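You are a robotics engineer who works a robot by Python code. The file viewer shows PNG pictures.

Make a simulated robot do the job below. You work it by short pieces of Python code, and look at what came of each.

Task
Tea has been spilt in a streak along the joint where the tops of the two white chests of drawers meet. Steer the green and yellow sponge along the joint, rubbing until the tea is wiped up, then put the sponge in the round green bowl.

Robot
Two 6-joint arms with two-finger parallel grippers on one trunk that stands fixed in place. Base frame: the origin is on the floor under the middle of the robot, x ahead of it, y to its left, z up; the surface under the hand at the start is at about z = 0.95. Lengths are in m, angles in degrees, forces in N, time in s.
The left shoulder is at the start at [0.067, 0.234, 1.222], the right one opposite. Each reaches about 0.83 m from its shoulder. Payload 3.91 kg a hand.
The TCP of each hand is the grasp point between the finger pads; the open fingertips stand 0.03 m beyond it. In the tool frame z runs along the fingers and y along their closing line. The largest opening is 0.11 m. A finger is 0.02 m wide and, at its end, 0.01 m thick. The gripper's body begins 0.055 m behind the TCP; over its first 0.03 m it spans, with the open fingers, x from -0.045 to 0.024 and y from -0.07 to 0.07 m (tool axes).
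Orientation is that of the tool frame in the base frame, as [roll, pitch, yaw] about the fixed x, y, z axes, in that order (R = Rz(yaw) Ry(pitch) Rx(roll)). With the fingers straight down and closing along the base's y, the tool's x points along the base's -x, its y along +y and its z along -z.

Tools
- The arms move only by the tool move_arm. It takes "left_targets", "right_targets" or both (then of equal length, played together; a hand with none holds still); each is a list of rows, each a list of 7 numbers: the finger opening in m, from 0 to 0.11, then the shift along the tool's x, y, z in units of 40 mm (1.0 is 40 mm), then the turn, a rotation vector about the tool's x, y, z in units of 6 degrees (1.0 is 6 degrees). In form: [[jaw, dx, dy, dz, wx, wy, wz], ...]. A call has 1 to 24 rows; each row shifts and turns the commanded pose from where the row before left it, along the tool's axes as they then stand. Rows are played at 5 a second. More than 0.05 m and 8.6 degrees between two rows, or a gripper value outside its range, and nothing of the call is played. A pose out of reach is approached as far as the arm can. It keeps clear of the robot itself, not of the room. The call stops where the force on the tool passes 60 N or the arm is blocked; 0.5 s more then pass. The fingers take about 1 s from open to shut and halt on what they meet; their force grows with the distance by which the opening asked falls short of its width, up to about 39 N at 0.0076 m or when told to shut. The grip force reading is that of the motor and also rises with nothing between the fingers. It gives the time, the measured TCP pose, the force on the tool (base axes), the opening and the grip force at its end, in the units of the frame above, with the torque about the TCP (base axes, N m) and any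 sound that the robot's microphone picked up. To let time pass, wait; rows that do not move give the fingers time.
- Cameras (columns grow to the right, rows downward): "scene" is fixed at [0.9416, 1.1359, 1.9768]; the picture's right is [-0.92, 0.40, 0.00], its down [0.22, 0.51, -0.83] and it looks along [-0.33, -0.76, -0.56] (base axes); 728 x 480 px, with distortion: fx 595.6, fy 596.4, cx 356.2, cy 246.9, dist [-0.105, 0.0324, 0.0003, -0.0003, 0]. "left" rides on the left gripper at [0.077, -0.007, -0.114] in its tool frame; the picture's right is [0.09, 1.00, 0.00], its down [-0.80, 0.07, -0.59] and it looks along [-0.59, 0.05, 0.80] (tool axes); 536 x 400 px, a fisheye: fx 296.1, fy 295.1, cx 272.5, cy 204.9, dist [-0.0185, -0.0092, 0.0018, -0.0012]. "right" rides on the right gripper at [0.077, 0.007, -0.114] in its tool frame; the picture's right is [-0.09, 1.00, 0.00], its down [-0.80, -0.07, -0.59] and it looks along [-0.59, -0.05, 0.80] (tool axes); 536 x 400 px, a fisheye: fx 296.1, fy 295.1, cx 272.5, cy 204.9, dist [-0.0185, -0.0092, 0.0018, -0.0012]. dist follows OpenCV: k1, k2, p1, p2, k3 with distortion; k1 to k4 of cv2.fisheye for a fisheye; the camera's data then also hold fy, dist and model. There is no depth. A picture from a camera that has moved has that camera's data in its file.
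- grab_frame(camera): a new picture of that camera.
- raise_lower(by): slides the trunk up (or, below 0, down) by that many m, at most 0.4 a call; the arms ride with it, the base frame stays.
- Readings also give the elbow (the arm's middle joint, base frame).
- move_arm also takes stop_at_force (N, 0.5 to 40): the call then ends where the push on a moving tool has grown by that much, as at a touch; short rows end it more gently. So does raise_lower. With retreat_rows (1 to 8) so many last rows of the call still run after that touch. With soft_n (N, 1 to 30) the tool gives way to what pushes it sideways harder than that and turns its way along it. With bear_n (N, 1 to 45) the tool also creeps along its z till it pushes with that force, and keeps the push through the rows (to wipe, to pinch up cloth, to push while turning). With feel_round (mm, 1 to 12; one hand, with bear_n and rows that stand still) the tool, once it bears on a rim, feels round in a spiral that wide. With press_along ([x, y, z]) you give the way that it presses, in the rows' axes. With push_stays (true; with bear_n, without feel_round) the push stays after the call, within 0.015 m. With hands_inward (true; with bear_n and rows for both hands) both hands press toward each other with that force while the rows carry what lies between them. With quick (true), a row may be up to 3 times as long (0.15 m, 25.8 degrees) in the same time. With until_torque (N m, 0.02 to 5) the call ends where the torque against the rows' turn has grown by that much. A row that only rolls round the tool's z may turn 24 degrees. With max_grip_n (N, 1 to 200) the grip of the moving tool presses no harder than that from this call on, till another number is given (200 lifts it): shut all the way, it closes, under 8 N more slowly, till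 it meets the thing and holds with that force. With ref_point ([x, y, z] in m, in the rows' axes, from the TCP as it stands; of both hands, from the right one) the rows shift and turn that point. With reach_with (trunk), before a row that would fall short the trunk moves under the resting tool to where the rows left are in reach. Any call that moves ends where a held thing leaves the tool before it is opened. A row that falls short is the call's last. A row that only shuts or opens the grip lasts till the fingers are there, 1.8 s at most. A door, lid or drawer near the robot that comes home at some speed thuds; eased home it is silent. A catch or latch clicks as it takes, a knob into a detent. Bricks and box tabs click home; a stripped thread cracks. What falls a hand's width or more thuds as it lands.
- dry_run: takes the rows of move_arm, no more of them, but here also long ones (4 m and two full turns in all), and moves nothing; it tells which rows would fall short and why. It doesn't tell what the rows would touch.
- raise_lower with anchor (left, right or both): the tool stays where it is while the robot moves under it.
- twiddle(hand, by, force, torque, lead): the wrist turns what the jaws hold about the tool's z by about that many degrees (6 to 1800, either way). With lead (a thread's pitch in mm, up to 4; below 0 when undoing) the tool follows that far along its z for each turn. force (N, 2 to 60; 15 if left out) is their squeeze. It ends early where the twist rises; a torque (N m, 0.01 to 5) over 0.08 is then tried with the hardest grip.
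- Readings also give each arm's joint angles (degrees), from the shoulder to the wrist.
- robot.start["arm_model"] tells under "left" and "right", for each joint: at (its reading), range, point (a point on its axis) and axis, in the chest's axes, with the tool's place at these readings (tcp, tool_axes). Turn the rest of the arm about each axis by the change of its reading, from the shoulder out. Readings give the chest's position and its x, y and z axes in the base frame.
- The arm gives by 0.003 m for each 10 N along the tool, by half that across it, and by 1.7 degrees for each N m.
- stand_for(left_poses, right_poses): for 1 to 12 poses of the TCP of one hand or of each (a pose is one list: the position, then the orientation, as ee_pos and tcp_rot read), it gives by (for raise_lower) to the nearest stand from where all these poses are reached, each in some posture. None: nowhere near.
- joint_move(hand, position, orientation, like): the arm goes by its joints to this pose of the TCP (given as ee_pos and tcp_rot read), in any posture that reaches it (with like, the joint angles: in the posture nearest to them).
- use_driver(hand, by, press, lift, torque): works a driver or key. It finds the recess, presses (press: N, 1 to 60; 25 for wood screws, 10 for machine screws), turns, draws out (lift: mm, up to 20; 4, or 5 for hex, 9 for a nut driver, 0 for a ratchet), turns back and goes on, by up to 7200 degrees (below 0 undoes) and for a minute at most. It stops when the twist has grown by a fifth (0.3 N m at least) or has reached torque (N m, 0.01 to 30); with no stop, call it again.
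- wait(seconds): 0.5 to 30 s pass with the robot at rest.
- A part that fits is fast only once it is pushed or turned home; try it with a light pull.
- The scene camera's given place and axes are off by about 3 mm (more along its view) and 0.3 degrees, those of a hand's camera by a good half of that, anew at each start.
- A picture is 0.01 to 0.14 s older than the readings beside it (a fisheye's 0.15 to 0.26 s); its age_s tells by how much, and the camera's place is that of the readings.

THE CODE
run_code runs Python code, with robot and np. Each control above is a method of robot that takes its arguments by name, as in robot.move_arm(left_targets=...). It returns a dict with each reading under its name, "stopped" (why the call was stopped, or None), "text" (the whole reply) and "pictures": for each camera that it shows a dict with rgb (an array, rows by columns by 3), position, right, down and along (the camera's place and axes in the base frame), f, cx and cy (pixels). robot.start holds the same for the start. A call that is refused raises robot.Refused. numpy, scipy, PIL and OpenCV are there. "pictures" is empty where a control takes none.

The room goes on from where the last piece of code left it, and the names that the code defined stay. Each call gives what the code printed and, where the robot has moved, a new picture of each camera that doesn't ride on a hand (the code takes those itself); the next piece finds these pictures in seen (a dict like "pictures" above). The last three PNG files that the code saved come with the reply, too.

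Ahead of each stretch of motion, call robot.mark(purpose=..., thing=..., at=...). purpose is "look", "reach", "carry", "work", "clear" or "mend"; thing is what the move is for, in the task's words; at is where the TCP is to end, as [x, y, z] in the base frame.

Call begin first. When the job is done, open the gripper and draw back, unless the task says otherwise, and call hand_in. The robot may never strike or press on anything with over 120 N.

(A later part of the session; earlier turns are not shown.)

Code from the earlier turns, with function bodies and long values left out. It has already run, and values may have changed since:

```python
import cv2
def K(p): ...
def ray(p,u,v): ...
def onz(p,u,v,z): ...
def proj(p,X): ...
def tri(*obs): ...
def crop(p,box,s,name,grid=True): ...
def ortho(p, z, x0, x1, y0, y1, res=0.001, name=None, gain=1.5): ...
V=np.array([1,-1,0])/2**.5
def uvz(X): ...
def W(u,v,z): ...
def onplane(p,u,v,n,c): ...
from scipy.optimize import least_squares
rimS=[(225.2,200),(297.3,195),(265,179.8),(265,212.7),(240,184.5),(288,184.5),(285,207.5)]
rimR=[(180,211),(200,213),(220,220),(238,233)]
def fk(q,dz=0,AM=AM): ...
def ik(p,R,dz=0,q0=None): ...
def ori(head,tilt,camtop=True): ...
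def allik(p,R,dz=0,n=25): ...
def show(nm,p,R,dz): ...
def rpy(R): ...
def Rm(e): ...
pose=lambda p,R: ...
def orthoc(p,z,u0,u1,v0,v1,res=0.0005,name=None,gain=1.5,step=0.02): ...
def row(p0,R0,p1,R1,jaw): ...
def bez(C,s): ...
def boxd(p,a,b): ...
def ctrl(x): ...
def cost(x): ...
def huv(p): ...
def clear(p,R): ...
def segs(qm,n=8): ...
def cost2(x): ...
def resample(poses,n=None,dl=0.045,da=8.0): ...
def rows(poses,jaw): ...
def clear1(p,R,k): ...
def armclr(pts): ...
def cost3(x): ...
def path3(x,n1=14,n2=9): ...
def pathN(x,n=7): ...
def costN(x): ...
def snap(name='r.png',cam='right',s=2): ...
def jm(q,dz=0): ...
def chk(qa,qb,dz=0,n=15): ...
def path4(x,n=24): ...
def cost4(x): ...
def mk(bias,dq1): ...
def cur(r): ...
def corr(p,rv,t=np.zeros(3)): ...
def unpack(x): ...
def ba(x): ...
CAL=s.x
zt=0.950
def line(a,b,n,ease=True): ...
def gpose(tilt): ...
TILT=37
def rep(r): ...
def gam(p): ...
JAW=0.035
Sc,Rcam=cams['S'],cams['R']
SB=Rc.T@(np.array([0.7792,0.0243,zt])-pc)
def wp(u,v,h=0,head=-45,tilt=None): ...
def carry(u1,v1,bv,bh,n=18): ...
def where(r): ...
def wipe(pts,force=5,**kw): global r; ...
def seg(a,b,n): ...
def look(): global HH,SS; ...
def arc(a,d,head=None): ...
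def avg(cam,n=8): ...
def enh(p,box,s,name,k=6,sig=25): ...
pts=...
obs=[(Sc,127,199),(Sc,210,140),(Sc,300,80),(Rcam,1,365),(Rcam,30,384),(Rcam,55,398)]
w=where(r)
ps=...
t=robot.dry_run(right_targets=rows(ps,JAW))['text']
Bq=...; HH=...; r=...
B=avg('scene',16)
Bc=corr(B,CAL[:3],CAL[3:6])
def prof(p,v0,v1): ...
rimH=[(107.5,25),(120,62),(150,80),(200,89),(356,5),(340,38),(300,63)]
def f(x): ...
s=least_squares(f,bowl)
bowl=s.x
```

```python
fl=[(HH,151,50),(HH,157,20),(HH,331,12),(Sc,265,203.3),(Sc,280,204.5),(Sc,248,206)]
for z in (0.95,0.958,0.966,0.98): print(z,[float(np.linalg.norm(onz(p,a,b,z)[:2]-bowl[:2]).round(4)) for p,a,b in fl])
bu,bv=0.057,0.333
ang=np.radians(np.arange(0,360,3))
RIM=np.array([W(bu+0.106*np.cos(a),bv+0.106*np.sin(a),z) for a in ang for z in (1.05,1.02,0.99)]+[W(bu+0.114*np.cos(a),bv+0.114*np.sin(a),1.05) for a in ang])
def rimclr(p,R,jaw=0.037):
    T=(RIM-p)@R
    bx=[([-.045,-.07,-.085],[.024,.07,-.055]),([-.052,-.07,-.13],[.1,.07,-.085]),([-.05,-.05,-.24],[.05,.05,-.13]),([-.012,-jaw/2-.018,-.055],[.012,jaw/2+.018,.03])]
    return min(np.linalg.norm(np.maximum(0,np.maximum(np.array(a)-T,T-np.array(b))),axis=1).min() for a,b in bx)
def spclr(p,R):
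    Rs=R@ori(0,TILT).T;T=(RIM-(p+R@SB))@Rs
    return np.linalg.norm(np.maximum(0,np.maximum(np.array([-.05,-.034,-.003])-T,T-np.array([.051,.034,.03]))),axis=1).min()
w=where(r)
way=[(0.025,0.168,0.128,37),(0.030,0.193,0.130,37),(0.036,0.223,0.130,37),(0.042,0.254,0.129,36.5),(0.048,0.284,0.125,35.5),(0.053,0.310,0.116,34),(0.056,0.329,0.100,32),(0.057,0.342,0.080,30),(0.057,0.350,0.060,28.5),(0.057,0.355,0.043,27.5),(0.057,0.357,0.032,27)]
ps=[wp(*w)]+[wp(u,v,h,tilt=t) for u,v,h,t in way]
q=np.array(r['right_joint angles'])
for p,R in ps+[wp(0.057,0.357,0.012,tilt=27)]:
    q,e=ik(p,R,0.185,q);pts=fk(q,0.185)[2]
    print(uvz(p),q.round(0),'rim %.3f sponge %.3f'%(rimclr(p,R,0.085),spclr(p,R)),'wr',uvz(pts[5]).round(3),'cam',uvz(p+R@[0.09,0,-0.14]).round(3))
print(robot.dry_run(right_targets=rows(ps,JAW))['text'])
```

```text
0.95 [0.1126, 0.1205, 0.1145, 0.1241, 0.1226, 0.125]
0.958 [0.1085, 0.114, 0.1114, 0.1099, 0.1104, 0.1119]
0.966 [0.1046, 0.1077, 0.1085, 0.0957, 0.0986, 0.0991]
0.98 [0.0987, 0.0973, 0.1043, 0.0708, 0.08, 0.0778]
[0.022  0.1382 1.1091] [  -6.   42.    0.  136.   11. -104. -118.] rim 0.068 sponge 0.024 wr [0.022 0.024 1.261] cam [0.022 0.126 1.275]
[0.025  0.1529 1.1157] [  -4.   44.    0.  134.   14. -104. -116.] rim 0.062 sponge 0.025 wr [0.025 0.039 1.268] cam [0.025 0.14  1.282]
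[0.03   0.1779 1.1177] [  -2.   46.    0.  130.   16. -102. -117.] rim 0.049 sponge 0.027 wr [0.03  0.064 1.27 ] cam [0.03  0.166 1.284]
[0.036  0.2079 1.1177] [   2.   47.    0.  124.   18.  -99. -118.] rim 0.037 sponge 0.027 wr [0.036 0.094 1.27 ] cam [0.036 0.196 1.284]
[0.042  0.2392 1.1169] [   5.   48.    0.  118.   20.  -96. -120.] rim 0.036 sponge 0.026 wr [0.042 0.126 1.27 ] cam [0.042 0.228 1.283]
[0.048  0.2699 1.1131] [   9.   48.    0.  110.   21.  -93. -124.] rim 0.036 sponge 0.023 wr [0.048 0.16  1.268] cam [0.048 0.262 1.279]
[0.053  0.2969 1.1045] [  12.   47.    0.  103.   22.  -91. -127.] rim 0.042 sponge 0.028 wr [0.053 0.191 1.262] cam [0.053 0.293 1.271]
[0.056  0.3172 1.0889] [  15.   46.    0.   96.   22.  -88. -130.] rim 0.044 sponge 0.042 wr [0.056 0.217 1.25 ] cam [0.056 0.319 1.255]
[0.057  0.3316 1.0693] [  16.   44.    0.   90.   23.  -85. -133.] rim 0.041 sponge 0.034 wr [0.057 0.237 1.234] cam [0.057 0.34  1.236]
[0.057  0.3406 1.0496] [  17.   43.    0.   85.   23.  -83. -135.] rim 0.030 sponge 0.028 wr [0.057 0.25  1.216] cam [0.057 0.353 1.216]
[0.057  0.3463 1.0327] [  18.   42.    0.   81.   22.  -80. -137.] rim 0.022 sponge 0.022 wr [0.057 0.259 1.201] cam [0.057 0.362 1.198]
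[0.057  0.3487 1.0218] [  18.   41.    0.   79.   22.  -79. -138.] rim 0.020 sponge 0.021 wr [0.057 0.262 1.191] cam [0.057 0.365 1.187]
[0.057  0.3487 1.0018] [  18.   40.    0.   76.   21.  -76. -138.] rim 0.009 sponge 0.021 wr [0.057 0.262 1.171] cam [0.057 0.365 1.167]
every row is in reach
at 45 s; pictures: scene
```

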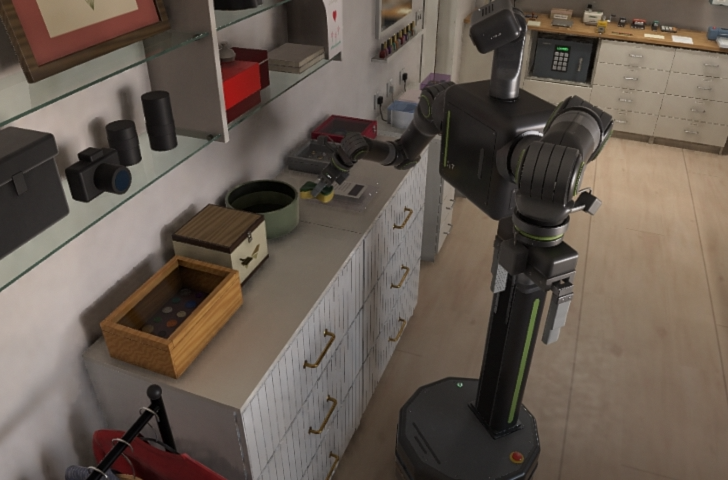

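```python
way[-3:]=[(0.057,0.351,0.060,28),(0.057,0.357,0.043,26.5),(0.057,0.359,0.032,26)]
ps=[wp(*w)]+[wp(u,v,h,tilt=t) for u,v,h,t in way]
end=wp(0.057,0.359,0.015,tilt=26)
robot.mark(purpose='carry',thing='sponge to the round green bowl',at=list(map(float,end[0])))
r=robot.move_arm(right_targets=rows(ps,JAW));rep(r);print(where(r))
if r['stopped'] is None and np.linalg.norm(r['right_force'])<2.5:
    r=robot.move_arm(right_targets=rows(line(ps[-1],end,4,False),JAW),stop_at_force=2.5);rep(r);print(where(r))
HH=snap();SS=robot.grab_frame(camera='scene')['pictures']['scene'];crop(gam(SS),(210,130,350,250),7,'b.png')
```

```text
None time_s: 47.2
right_ee_pos: [0.5531, -0.5527, 1.021]
right_tcp_rot: [-179.9, -26.2, -45.1]
right_force: [0.5, 0.7, 0.4]
right_torque: [-0.03, 0.02, 0.02]
right_grip_width: 0.0365
right_finger_force: 8.6
right_joint angles: [18.2, 42.0, 0.0, 78.1, 23.8, -78.8, -138.0]
right_elbow: [0.2025, -0.4629, 1.1637]
right joints allow a turn about the tool's z of: [310.0, -30.0]
trunk travel left (down, up): [-0.897, 0.043]
chest position: [0.0057, -0.0001, 1.4014]
[0.0549 0.3602 0.0311]
None time_s: 48.3
right_ee_pos: [0.5542, -0.5523, 1.0044]
right_tcp_rot: [-179.9, -26.2, -45.1]
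right_force: [-0.3, -0.1, 1.0]
right_torque: [-0.03, -0.01, 0.01]
right_grip_width: 0.0366
right_finger_force: 8.9
right_joint angles: [18.1, 40.6, 0.0, 75.8, 22.5, -76.4, -138.6]
right_elbow: [0.2014, -0.4583, 1.1604]
right joints allow a turn about the tool's z of: [310.0, -30.0]
trunk travel left (down, up): [-0.897, 0.043]
chest position: [0.0054, 0.0003, 1.4015]
[0.056  0.3607 0.0145]
at 48 s; pictures: scene, r.png, b.png
```

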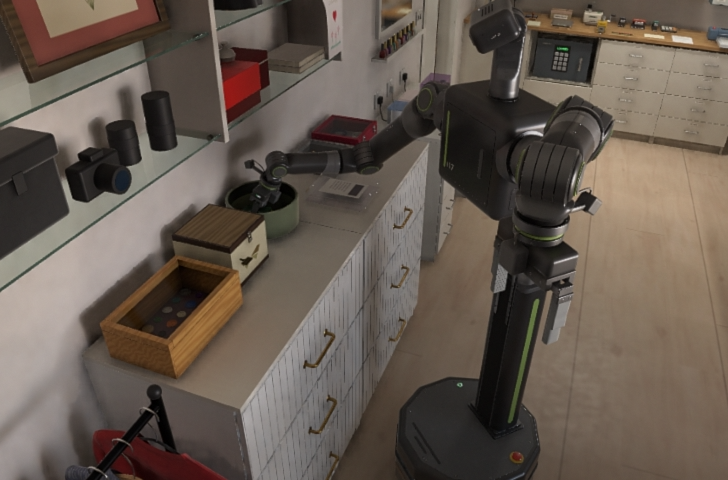

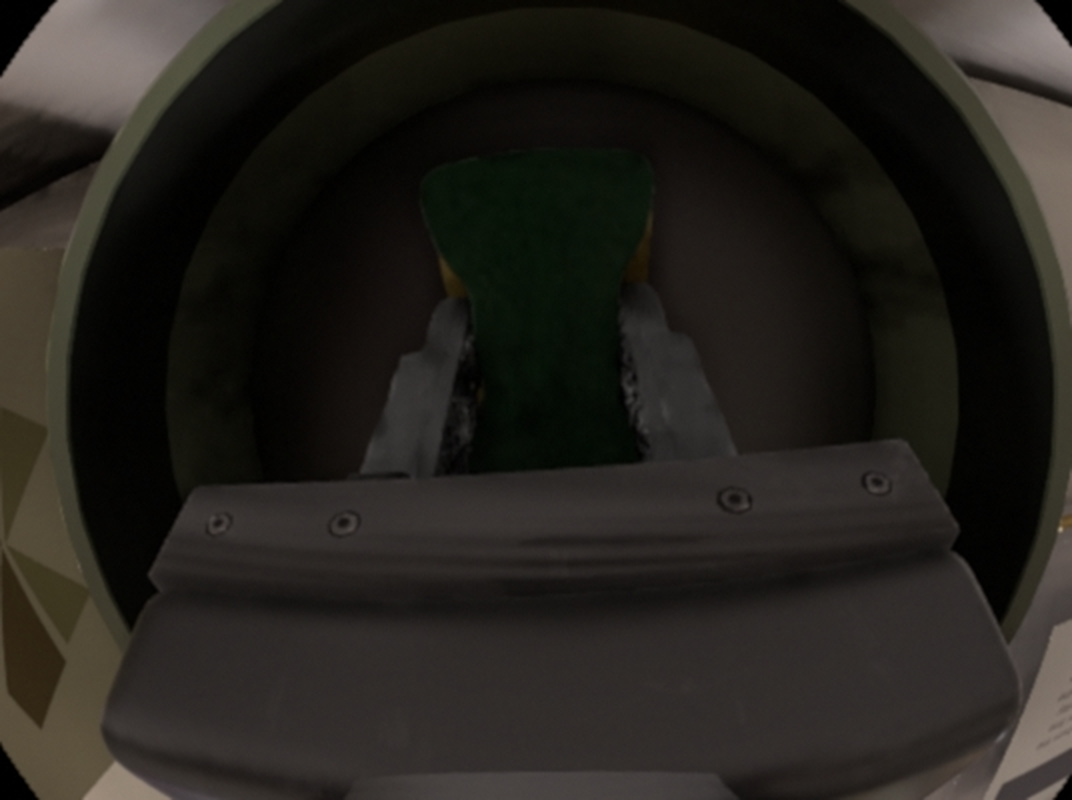

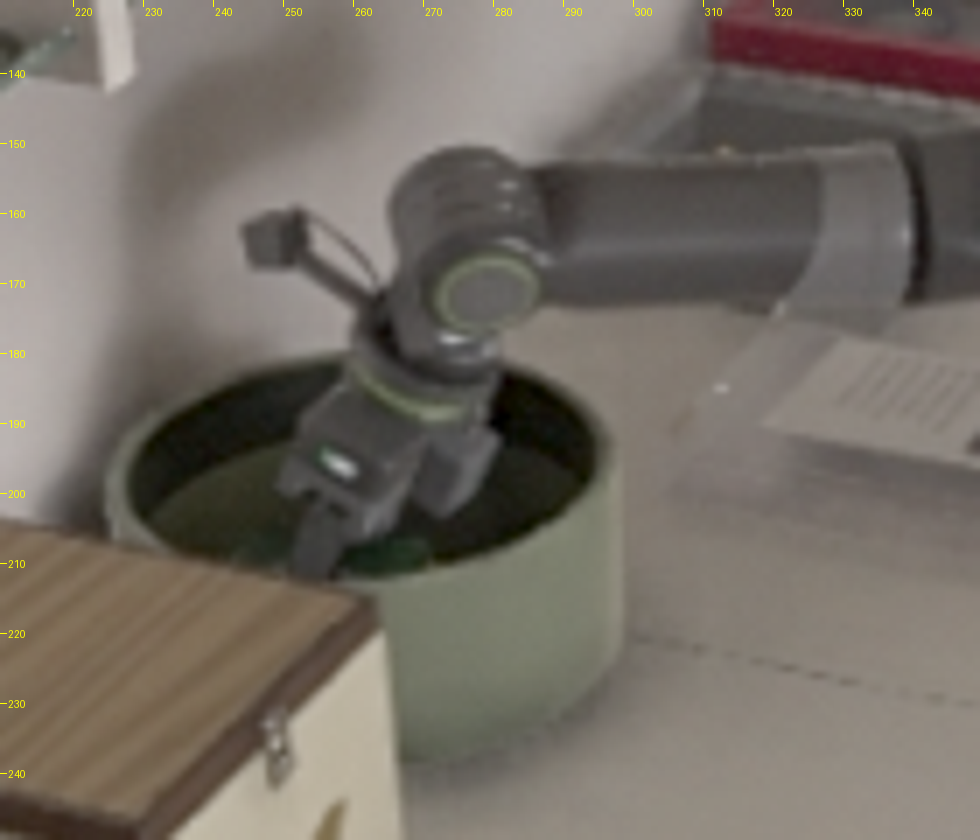

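```python
back=[(0.057,0.358,0.03,26),(0.057,0.352,0.058,26),(0.057,0.340,0.088,26),(0.056,0.320,0.113,26),(0.053,0.290,0.127,26),(0.048,0.252,0.131,26),(0.042,0.212,0.132,26),(0.036,0.176,0.132,26),(0.032,0.150,0.132,26),(0.030,0.138,0.132,26)]
back=[(u,v,h,t) for (u,v,h,_),t in zip(back,[26,27,28.5,30,31.5,33,34,35,35,35])]
ps=[end]+[wp(u,v,h,tilt=t) for u,v,h,t in back]
print([round(rimclr(p,R,0.088),3) for p,R in ps])
t=robot.dry_run(right_targets=rows(ps,0.088))['text'];print(t)
if t.startswith('every'):
    robot.mark(purpose='clear',thing='sponge in the round green bowl',at=list(map(float,ps[-1][0])))
    r=robot.move_arm(right_targets=[[0.088,0,0,0,0,0,0]]);rep(r)
    snap('a.png')
    if r['right_grip_width']>0.08:
        r=robot.move_arm(right_targets=rows(ps,0.088));rep(r)
    HH=snap();SS=robot.grab_frame(camera='scene')['pictures']['scene'];crop(gam(SS),(210,165,390,265),6,'b.png')
```

```text
[np.float64(0.013), np.float64(0.021), np.float64(0.032), np.float64(0.041), np.float64(0.045), np.float64(0.042), np.float64(0.038), np.float64(0.041), np.float64(0.06), np.float64(0.077), np.float64(0.086)]
every row is in reach
None time_s: 49.3
right_ee_pos: [0.5538, -0.5526, 1.0039]
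right_tcp_rot: [-180.0, -26.2, -45.0]
right_force: [0.7, -0.3, 0.2]
right_mean force: [-0.18, -0.14, 0.31]
right_torque: [0.04, -0.01, -0.02]
right_grip_width: 0.0882
right_finger_force: 0.1
right_joint angles: [18.0, 40.6, 0.0, 75.8, 22.4, -76.5, -138.7]
right_elbow: [0.2014, -0.4583, 1.1604]
right joints allow a turn about the tool's z of: [310.0, -30.0]
trunk travel left (down, up): [-0.897, 0.043]
chest position: [0.0056, -0.0, 1.4014]
None time_s: 51.8
right_ee_pos: [0.3705, -0.4099, 1.1202]
right_tcp_rot: [-179.6, -34.8, -45.2]
right_force: [-0.6, -0.3, -0.2]
right_torque: [0.0, 0.02, 0.03]
right_grip_width: 0.0882
right_finger_force: 0.1
right_joint angles: [-4.9, 41.7, 0.0, 139.3, 14.2, -109.0, -115.9]
right_elbow: [0.0729, -0.4713, 1.1411]
right joints allow a turn about the tool's z of: [290.0, -50.0]
trunk travel left (down, up): [-0.897, 0.043]
chest position: [0.0038, 0.0011, 1.4013]
at 52 s; pictures: scene, a.png, r.png, b.png
```

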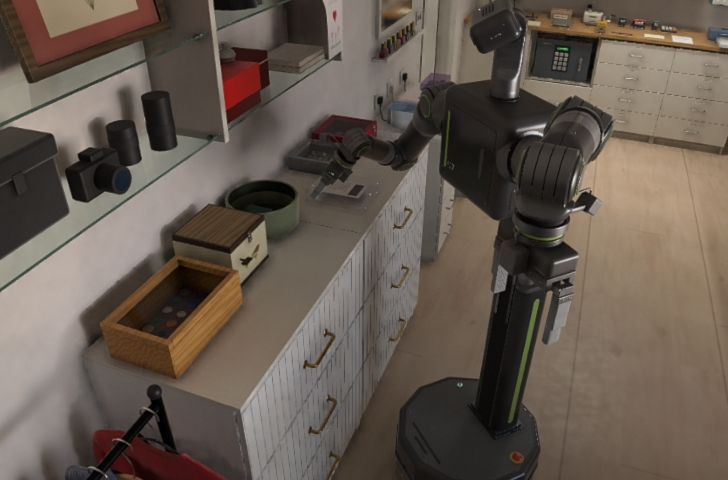

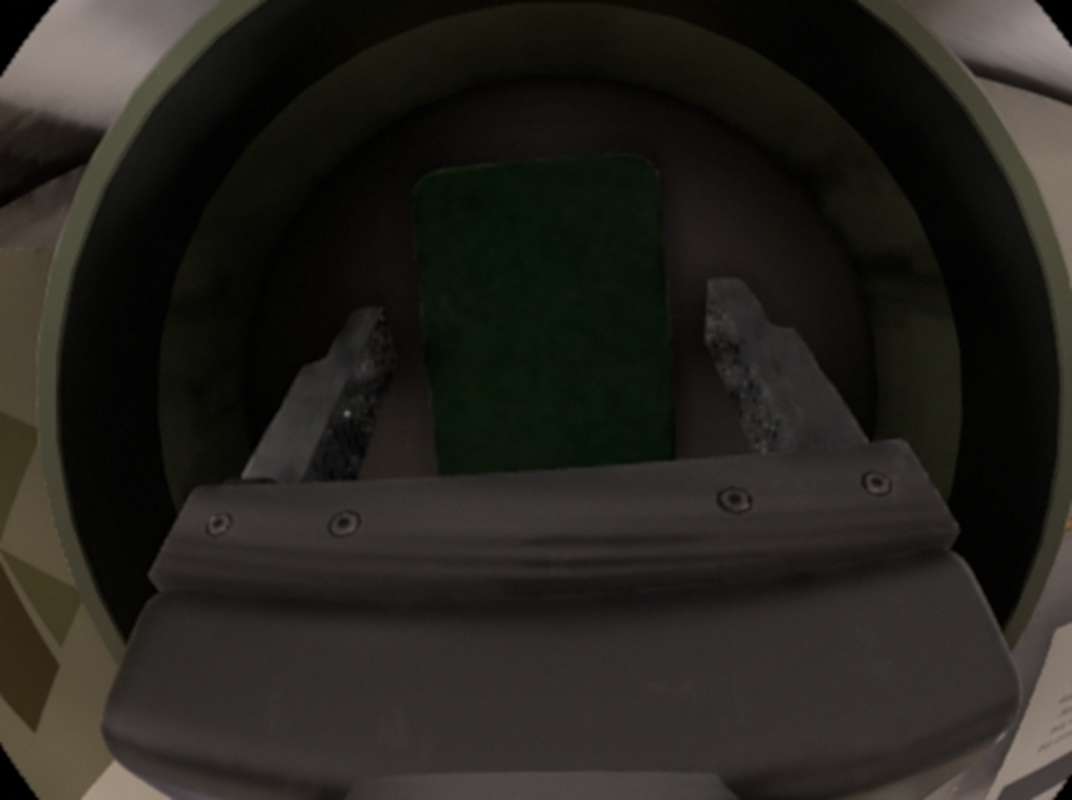

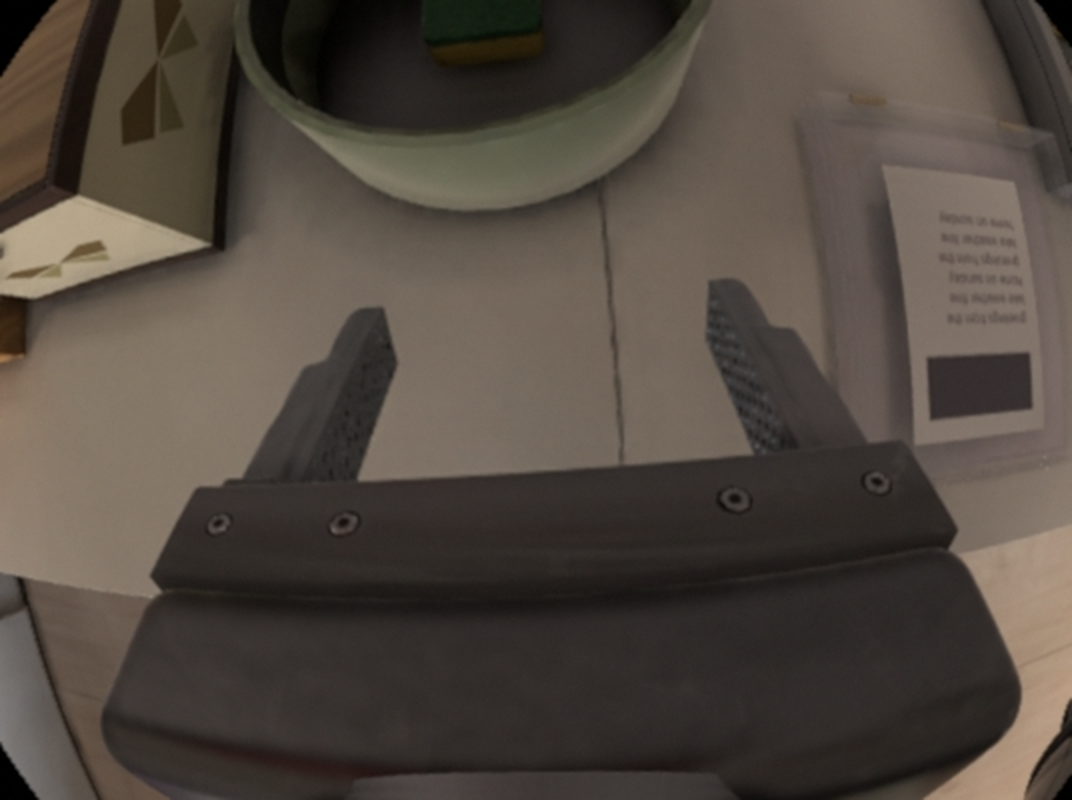

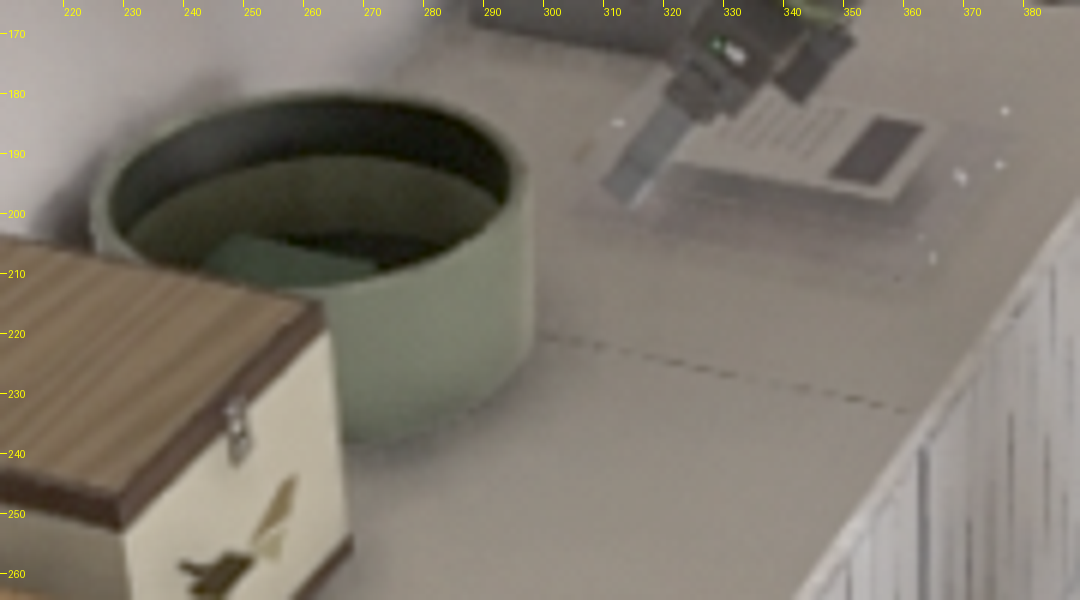

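Request:
hand_in()

```text
Handed in.
```

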